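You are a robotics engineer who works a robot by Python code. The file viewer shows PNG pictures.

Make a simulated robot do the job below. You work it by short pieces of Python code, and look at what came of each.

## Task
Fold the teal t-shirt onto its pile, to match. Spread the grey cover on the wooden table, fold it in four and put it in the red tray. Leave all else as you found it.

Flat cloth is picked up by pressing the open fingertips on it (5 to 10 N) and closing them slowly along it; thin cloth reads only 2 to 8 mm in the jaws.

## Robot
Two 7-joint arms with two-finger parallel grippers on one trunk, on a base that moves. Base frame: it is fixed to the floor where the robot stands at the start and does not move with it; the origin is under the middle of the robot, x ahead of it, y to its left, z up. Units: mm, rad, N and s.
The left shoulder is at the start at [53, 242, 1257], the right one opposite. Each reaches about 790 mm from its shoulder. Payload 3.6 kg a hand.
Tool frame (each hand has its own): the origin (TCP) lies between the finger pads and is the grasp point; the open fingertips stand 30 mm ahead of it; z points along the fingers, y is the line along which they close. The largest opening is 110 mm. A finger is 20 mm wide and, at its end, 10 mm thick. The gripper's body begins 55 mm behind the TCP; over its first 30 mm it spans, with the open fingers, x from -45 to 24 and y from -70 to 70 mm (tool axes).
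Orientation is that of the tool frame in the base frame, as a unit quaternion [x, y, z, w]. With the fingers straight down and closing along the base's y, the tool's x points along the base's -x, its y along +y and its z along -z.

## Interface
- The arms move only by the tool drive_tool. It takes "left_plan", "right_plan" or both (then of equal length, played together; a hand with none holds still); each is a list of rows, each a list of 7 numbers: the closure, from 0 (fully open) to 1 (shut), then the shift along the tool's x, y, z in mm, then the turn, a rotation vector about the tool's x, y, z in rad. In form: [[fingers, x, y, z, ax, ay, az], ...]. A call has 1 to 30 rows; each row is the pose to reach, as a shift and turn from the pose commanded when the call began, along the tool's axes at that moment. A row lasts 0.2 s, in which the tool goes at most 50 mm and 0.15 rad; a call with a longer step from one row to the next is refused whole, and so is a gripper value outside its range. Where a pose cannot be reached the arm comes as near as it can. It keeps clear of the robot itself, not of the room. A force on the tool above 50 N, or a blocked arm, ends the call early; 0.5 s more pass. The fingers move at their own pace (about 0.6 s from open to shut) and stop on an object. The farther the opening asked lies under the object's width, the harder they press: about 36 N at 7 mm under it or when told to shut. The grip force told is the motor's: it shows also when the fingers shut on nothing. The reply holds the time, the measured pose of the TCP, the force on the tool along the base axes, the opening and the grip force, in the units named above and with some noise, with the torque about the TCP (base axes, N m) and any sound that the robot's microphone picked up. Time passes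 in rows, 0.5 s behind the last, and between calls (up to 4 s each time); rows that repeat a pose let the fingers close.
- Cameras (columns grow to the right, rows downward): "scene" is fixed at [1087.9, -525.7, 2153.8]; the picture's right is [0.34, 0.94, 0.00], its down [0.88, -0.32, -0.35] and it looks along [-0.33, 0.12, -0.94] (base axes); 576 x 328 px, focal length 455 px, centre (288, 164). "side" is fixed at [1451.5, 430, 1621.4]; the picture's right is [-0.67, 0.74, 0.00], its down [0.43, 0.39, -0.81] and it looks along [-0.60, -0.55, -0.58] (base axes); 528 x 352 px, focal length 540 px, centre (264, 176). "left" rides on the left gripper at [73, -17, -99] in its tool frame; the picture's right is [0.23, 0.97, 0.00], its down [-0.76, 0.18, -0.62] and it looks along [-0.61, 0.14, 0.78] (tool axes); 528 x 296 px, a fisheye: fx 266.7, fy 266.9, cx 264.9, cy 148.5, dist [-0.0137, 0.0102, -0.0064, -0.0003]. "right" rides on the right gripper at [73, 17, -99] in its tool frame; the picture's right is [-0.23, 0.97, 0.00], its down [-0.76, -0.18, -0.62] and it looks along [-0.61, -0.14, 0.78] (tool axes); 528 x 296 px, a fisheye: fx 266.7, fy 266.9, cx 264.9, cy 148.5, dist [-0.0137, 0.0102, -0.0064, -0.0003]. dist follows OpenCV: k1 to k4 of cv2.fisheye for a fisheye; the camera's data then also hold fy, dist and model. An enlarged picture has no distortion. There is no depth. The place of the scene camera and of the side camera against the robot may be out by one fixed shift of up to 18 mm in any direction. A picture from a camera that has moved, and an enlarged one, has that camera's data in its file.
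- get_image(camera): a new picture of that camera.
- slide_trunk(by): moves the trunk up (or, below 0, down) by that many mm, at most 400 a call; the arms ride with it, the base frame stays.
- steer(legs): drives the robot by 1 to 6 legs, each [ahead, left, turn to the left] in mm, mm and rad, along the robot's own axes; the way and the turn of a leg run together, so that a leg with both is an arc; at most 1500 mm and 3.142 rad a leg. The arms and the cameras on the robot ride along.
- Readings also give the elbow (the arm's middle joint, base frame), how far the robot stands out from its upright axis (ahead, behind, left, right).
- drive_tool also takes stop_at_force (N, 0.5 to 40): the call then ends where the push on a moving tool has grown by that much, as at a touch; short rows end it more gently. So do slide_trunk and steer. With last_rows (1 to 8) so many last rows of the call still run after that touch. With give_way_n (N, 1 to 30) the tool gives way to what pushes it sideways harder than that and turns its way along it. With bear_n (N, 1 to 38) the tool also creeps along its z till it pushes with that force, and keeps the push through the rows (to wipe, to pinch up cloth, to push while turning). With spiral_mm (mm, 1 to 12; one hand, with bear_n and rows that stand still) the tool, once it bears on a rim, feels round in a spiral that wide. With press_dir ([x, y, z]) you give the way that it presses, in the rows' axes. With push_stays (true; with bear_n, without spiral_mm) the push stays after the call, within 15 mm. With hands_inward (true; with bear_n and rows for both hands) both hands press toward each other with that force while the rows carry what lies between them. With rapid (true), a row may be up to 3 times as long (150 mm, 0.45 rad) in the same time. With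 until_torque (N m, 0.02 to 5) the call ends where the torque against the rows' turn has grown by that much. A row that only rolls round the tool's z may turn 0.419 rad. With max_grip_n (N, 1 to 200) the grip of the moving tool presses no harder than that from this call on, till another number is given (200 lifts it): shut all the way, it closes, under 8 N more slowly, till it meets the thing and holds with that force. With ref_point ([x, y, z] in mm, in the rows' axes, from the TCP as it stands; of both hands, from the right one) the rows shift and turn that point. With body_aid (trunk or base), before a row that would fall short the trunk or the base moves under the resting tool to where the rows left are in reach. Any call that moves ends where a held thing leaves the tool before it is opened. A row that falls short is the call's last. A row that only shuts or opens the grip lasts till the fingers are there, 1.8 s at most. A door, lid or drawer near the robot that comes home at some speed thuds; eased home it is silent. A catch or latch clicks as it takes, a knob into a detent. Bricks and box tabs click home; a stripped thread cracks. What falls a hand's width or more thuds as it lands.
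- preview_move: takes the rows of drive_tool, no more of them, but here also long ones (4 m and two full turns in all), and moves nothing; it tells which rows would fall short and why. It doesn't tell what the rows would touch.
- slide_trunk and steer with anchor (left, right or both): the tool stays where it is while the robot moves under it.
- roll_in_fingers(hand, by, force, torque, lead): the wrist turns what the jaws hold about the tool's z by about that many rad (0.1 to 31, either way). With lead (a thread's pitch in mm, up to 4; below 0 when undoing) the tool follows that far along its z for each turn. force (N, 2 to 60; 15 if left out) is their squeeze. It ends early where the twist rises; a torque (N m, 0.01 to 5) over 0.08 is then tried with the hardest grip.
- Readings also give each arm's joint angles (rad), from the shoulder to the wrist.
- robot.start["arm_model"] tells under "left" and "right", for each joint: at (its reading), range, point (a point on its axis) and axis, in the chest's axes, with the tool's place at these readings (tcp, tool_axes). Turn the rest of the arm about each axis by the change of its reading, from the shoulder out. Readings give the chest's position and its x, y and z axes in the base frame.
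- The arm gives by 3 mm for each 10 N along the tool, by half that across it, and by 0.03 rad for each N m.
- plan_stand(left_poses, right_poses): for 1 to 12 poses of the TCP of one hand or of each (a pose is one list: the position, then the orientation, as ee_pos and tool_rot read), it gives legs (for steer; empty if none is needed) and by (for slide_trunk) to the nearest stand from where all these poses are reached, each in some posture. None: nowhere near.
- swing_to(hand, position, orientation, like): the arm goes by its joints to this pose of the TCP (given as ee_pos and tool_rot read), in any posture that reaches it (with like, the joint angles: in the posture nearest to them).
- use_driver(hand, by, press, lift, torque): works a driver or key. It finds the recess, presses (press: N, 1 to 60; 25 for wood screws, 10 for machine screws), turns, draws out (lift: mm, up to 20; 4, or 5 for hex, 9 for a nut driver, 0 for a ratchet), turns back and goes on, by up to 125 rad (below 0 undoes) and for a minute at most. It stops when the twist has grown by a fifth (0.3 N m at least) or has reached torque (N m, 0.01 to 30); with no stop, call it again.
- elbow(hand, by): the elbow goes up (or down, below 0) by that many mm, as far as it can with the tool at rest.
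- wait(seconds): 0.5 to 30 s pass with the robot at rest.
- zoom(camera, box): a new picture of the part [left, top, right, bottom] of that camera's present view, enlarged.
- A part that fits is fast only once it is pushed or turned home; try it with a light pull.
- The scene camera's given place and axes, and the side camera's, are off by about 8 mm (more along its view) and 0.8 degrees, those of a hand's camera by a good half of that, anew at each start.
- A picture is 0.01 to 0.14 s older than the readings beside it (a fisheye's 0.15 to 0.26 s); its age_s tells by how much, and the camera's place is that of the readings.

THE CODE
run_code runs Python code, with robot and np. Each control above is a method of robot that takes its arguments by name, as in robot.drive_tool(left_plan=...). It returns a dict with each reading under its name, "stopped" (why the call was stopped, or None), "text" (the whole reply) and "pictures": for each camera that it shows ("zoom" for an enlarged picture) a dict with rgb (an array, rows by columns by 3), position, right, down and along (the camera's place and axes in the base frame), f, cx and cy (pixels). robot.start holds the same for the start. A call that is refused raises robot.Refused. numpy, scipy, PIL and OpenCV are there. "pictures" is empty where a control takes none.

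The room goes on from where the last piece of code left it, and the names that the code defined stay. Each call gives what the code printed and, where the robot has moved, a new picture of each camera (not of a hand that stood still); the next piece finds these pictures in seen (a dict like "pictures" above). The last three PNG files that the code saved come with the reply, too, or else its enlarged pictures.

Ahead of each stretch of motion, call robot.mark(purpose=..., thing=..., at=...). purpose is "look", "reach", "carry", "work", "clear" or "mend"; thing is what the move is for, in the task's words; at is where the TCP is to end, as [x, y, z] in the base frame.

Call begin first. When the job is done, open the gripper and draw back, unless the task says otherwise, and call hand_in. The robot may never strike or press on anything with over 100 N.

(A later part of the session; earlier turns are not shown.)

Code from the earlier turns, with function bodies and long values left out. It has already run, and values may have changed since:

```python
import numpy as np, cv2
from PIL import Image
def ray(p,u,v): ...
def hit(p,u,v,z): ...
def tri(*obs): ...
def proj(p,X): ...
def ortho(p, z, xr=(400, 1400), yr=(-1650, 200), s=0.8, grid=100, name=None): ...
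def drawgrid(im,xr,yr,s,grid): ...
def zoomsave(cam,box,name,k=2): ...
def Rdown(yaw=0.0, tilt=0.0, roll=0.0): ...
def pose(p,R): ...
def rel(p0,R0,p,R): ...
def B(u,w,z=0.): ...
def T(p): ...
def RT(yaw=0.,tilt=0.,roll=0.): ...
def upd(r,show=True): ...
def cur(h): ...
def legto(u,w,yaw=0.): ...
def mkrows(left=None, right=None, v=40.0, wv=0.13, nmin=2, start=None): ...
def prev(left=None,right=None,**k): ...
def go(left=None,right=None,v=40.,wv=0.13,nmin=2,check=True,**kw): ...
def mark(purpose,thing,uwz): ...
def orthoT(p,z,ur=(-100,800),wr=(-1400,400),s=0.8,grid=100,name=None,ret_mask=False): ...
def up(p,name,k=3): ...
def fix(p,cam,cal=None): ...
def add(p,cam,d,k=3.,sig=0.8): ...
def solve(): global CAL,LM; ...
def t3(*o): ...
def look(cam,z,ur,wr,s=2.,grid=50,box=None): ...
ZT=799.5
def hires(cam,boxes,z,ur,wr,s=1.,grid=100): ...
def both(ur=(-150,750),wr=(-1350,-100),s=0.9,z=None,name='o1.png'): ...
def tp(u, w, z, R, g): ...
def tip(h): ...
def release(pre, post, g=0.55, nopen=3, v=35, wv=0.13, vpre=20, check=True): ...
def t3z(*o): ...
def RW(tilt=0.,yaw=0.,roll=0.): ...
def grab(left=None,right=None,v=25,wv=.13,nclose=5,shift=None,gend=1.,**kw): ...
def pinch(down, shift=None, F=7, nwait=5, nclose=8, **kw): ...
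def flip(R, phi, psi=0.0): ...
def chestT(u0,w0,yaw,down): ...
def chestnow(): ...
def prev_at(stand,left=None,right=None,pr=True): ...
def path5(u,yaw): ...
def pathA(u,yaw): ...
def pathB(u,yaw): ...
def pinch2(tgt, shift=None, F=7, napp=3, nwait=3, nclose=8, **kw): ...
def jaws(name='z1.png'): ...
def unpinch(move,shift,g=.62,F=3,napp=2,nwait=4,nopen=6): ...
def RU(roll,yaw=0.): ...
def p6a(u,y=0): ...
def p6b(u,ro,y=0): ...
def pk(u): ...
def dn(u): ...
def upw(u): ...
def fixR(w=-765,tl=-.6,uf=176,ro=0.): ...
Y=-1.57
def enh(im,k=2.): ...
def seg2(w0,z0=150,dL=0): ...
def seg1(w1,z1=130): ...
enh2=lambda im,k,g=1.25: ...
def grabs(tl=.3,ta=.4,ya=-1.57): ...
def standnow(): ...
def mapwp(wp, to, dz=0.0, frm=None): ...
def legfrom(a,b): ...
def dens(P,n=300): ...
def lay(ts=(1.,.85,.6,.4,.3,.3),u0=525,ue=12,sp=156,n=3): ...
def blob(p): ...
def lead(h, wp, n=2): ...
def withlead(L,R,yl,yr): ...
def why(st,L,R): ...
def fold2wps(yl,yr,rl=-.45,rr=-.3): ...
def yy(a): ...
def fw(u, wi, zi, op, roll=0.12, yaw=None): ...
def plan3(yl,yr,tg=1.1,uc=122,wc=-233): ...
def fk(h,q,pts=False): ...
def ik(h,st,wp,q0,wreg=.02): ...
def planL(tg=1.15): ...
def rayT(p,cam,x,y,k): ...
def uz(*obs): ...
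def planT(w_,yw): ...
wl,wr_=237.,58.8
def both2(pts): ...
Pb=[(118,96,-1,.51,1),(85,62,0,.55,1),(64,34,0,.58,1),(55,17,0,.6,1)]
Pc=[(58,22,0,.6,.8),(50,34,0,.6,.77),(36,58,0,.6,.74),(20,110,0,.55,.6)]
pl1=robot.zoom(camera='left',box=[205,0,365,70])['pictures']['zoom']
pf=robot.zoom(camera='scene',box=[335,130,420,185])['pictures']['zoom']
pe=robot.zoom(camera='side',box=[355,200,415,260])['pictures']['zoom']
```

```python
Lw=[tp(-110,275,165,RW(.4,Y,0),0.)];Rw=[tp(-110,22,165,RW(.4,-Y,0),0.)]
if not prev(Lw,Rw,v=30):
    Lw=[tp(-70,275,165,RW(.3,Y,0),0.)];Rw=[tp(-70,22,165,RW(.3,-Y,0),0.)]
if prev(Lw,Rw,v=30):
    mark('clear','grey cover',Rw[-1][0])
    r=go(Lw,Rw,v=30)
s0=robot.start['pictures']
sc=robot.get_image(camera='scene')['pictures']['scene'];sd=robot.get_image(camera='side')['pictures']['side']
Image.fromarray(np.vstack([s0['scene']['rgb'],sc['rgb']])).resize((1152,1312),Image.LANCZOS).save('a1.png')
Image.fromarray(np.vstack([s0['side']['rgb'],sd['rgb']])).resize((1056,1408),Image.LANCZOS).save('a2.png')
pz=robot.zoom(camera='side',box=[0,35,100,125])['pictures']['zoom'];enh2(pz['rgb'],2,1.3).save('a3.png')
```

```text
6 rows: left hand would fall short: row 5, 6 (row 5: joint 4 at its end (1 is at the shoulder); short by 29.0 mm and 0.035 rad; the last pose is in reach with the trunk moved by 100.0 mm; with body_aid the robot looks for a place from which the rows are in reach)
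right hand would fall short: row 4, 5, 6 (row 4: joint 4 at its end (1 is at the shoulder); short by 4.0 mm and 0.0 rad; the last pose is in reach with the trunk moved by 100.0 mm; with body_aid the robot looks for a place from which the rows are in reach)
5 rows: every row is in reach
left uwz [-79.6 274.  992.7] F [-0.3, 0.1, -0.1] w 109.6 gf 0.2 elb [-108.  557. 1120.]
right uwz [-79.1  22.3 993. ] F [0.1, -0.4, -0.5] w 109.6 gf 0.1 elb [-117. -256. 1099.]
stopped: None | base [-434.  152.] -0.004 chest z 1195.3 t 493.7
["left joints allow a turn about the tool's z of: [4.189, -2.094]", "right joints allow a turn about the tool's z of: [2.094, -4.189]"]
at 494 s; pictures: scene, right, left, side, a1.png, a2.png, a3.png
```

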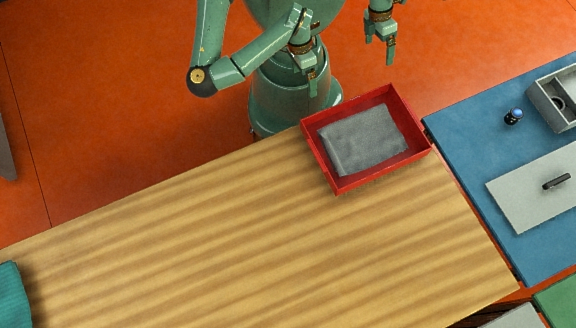

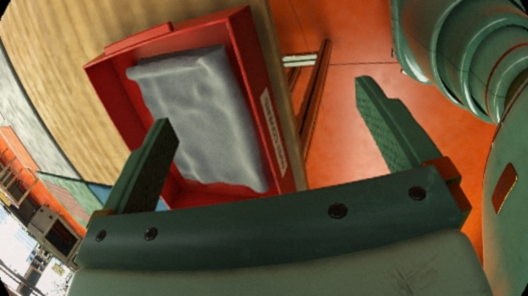

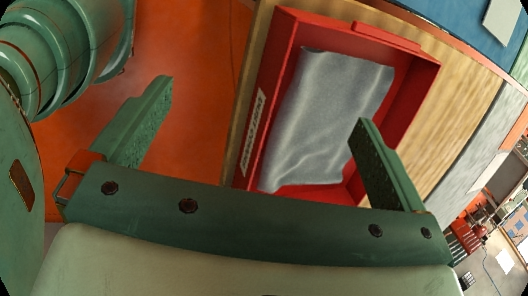

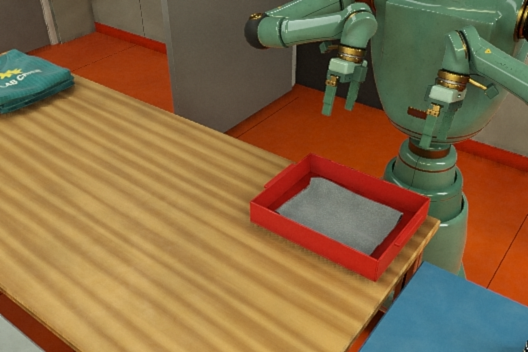

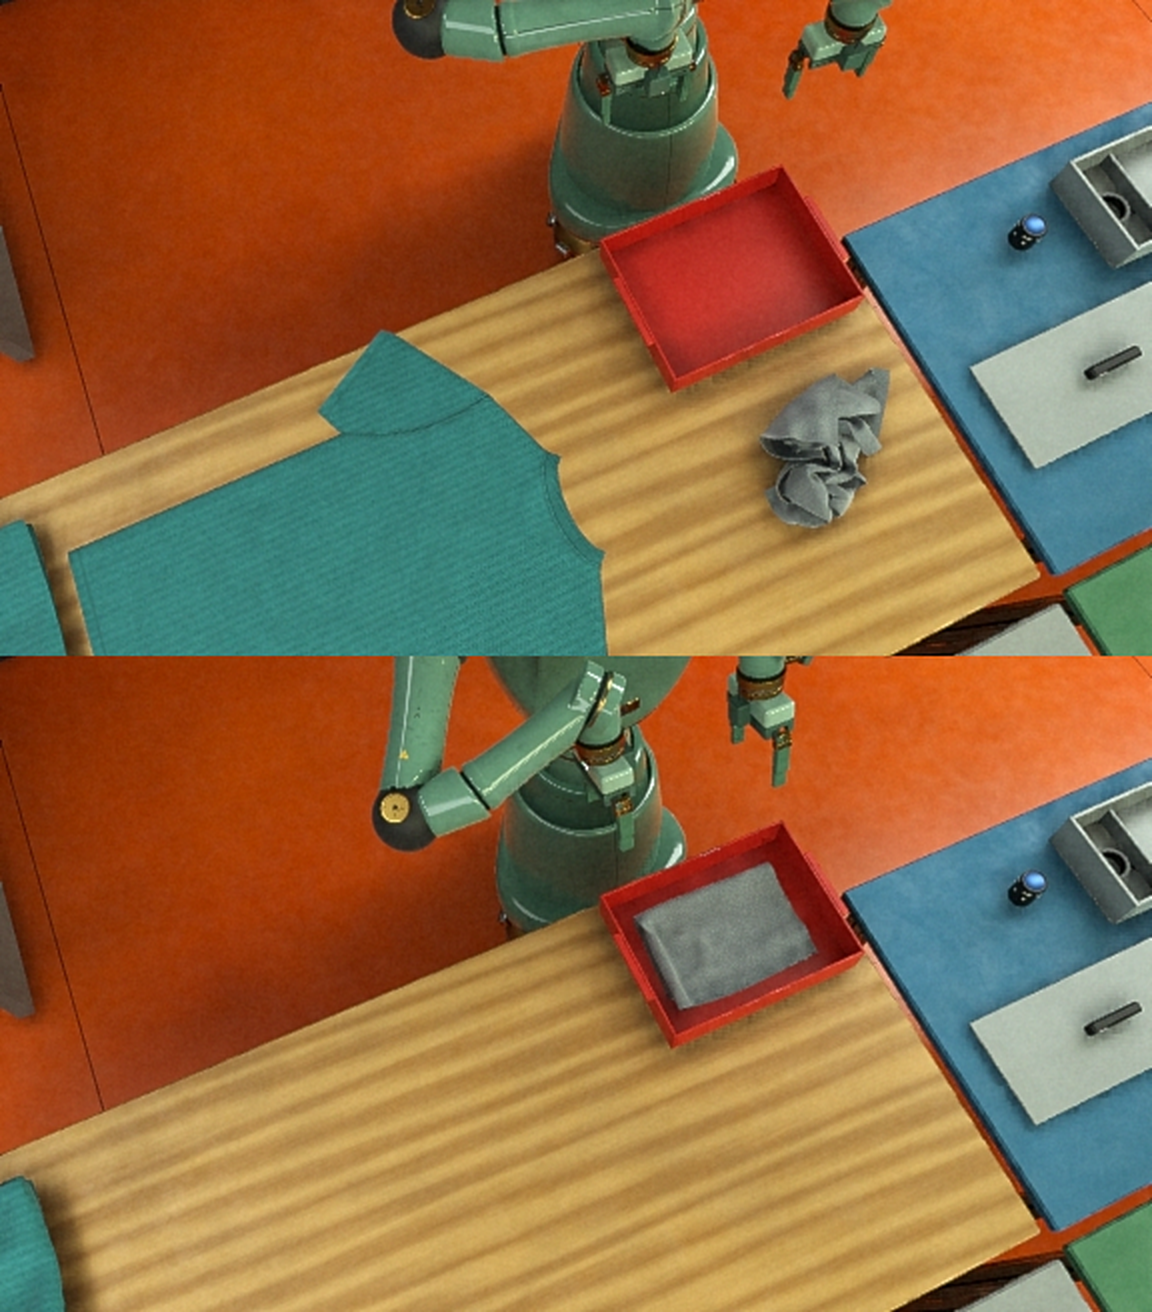

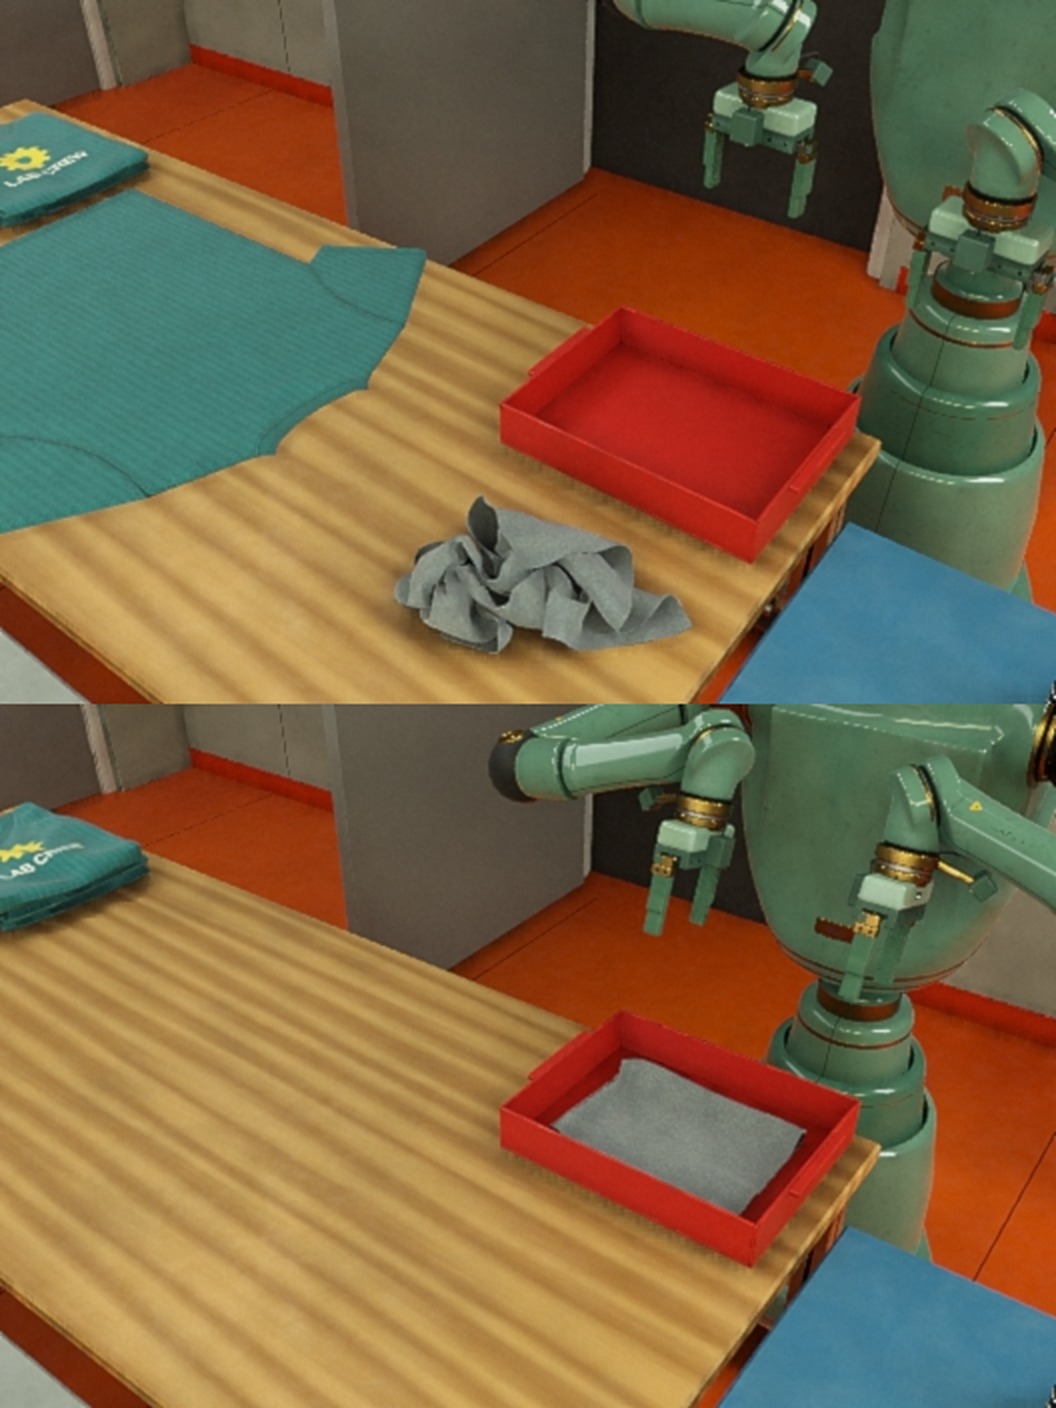

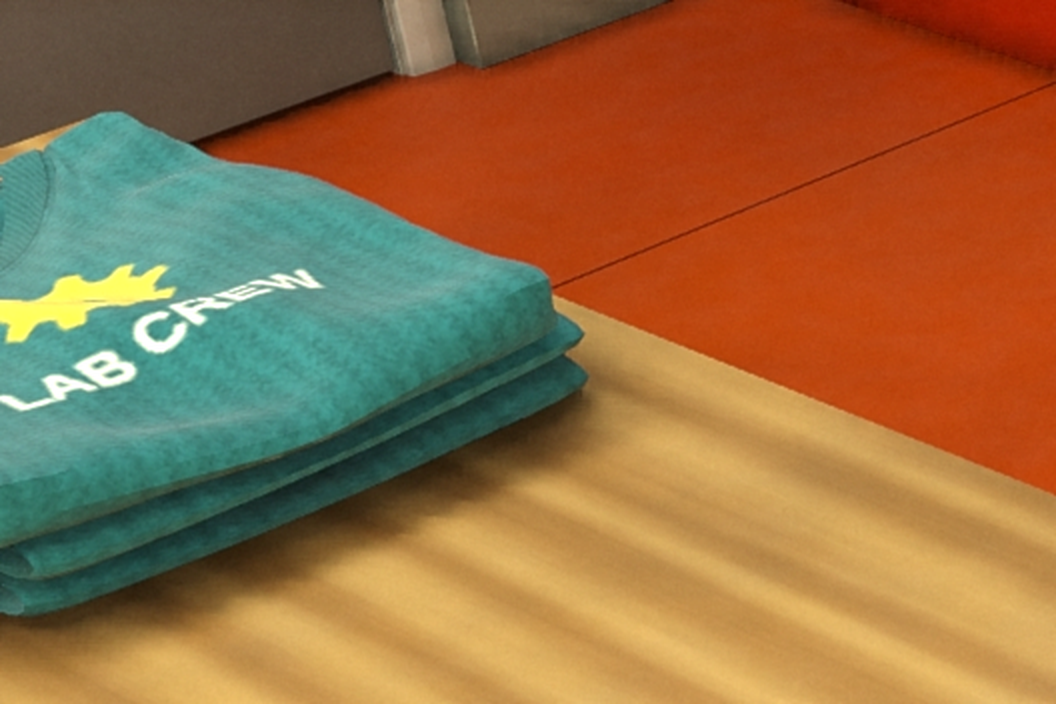

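Request:
hand_in()

```text
Handed in.
```

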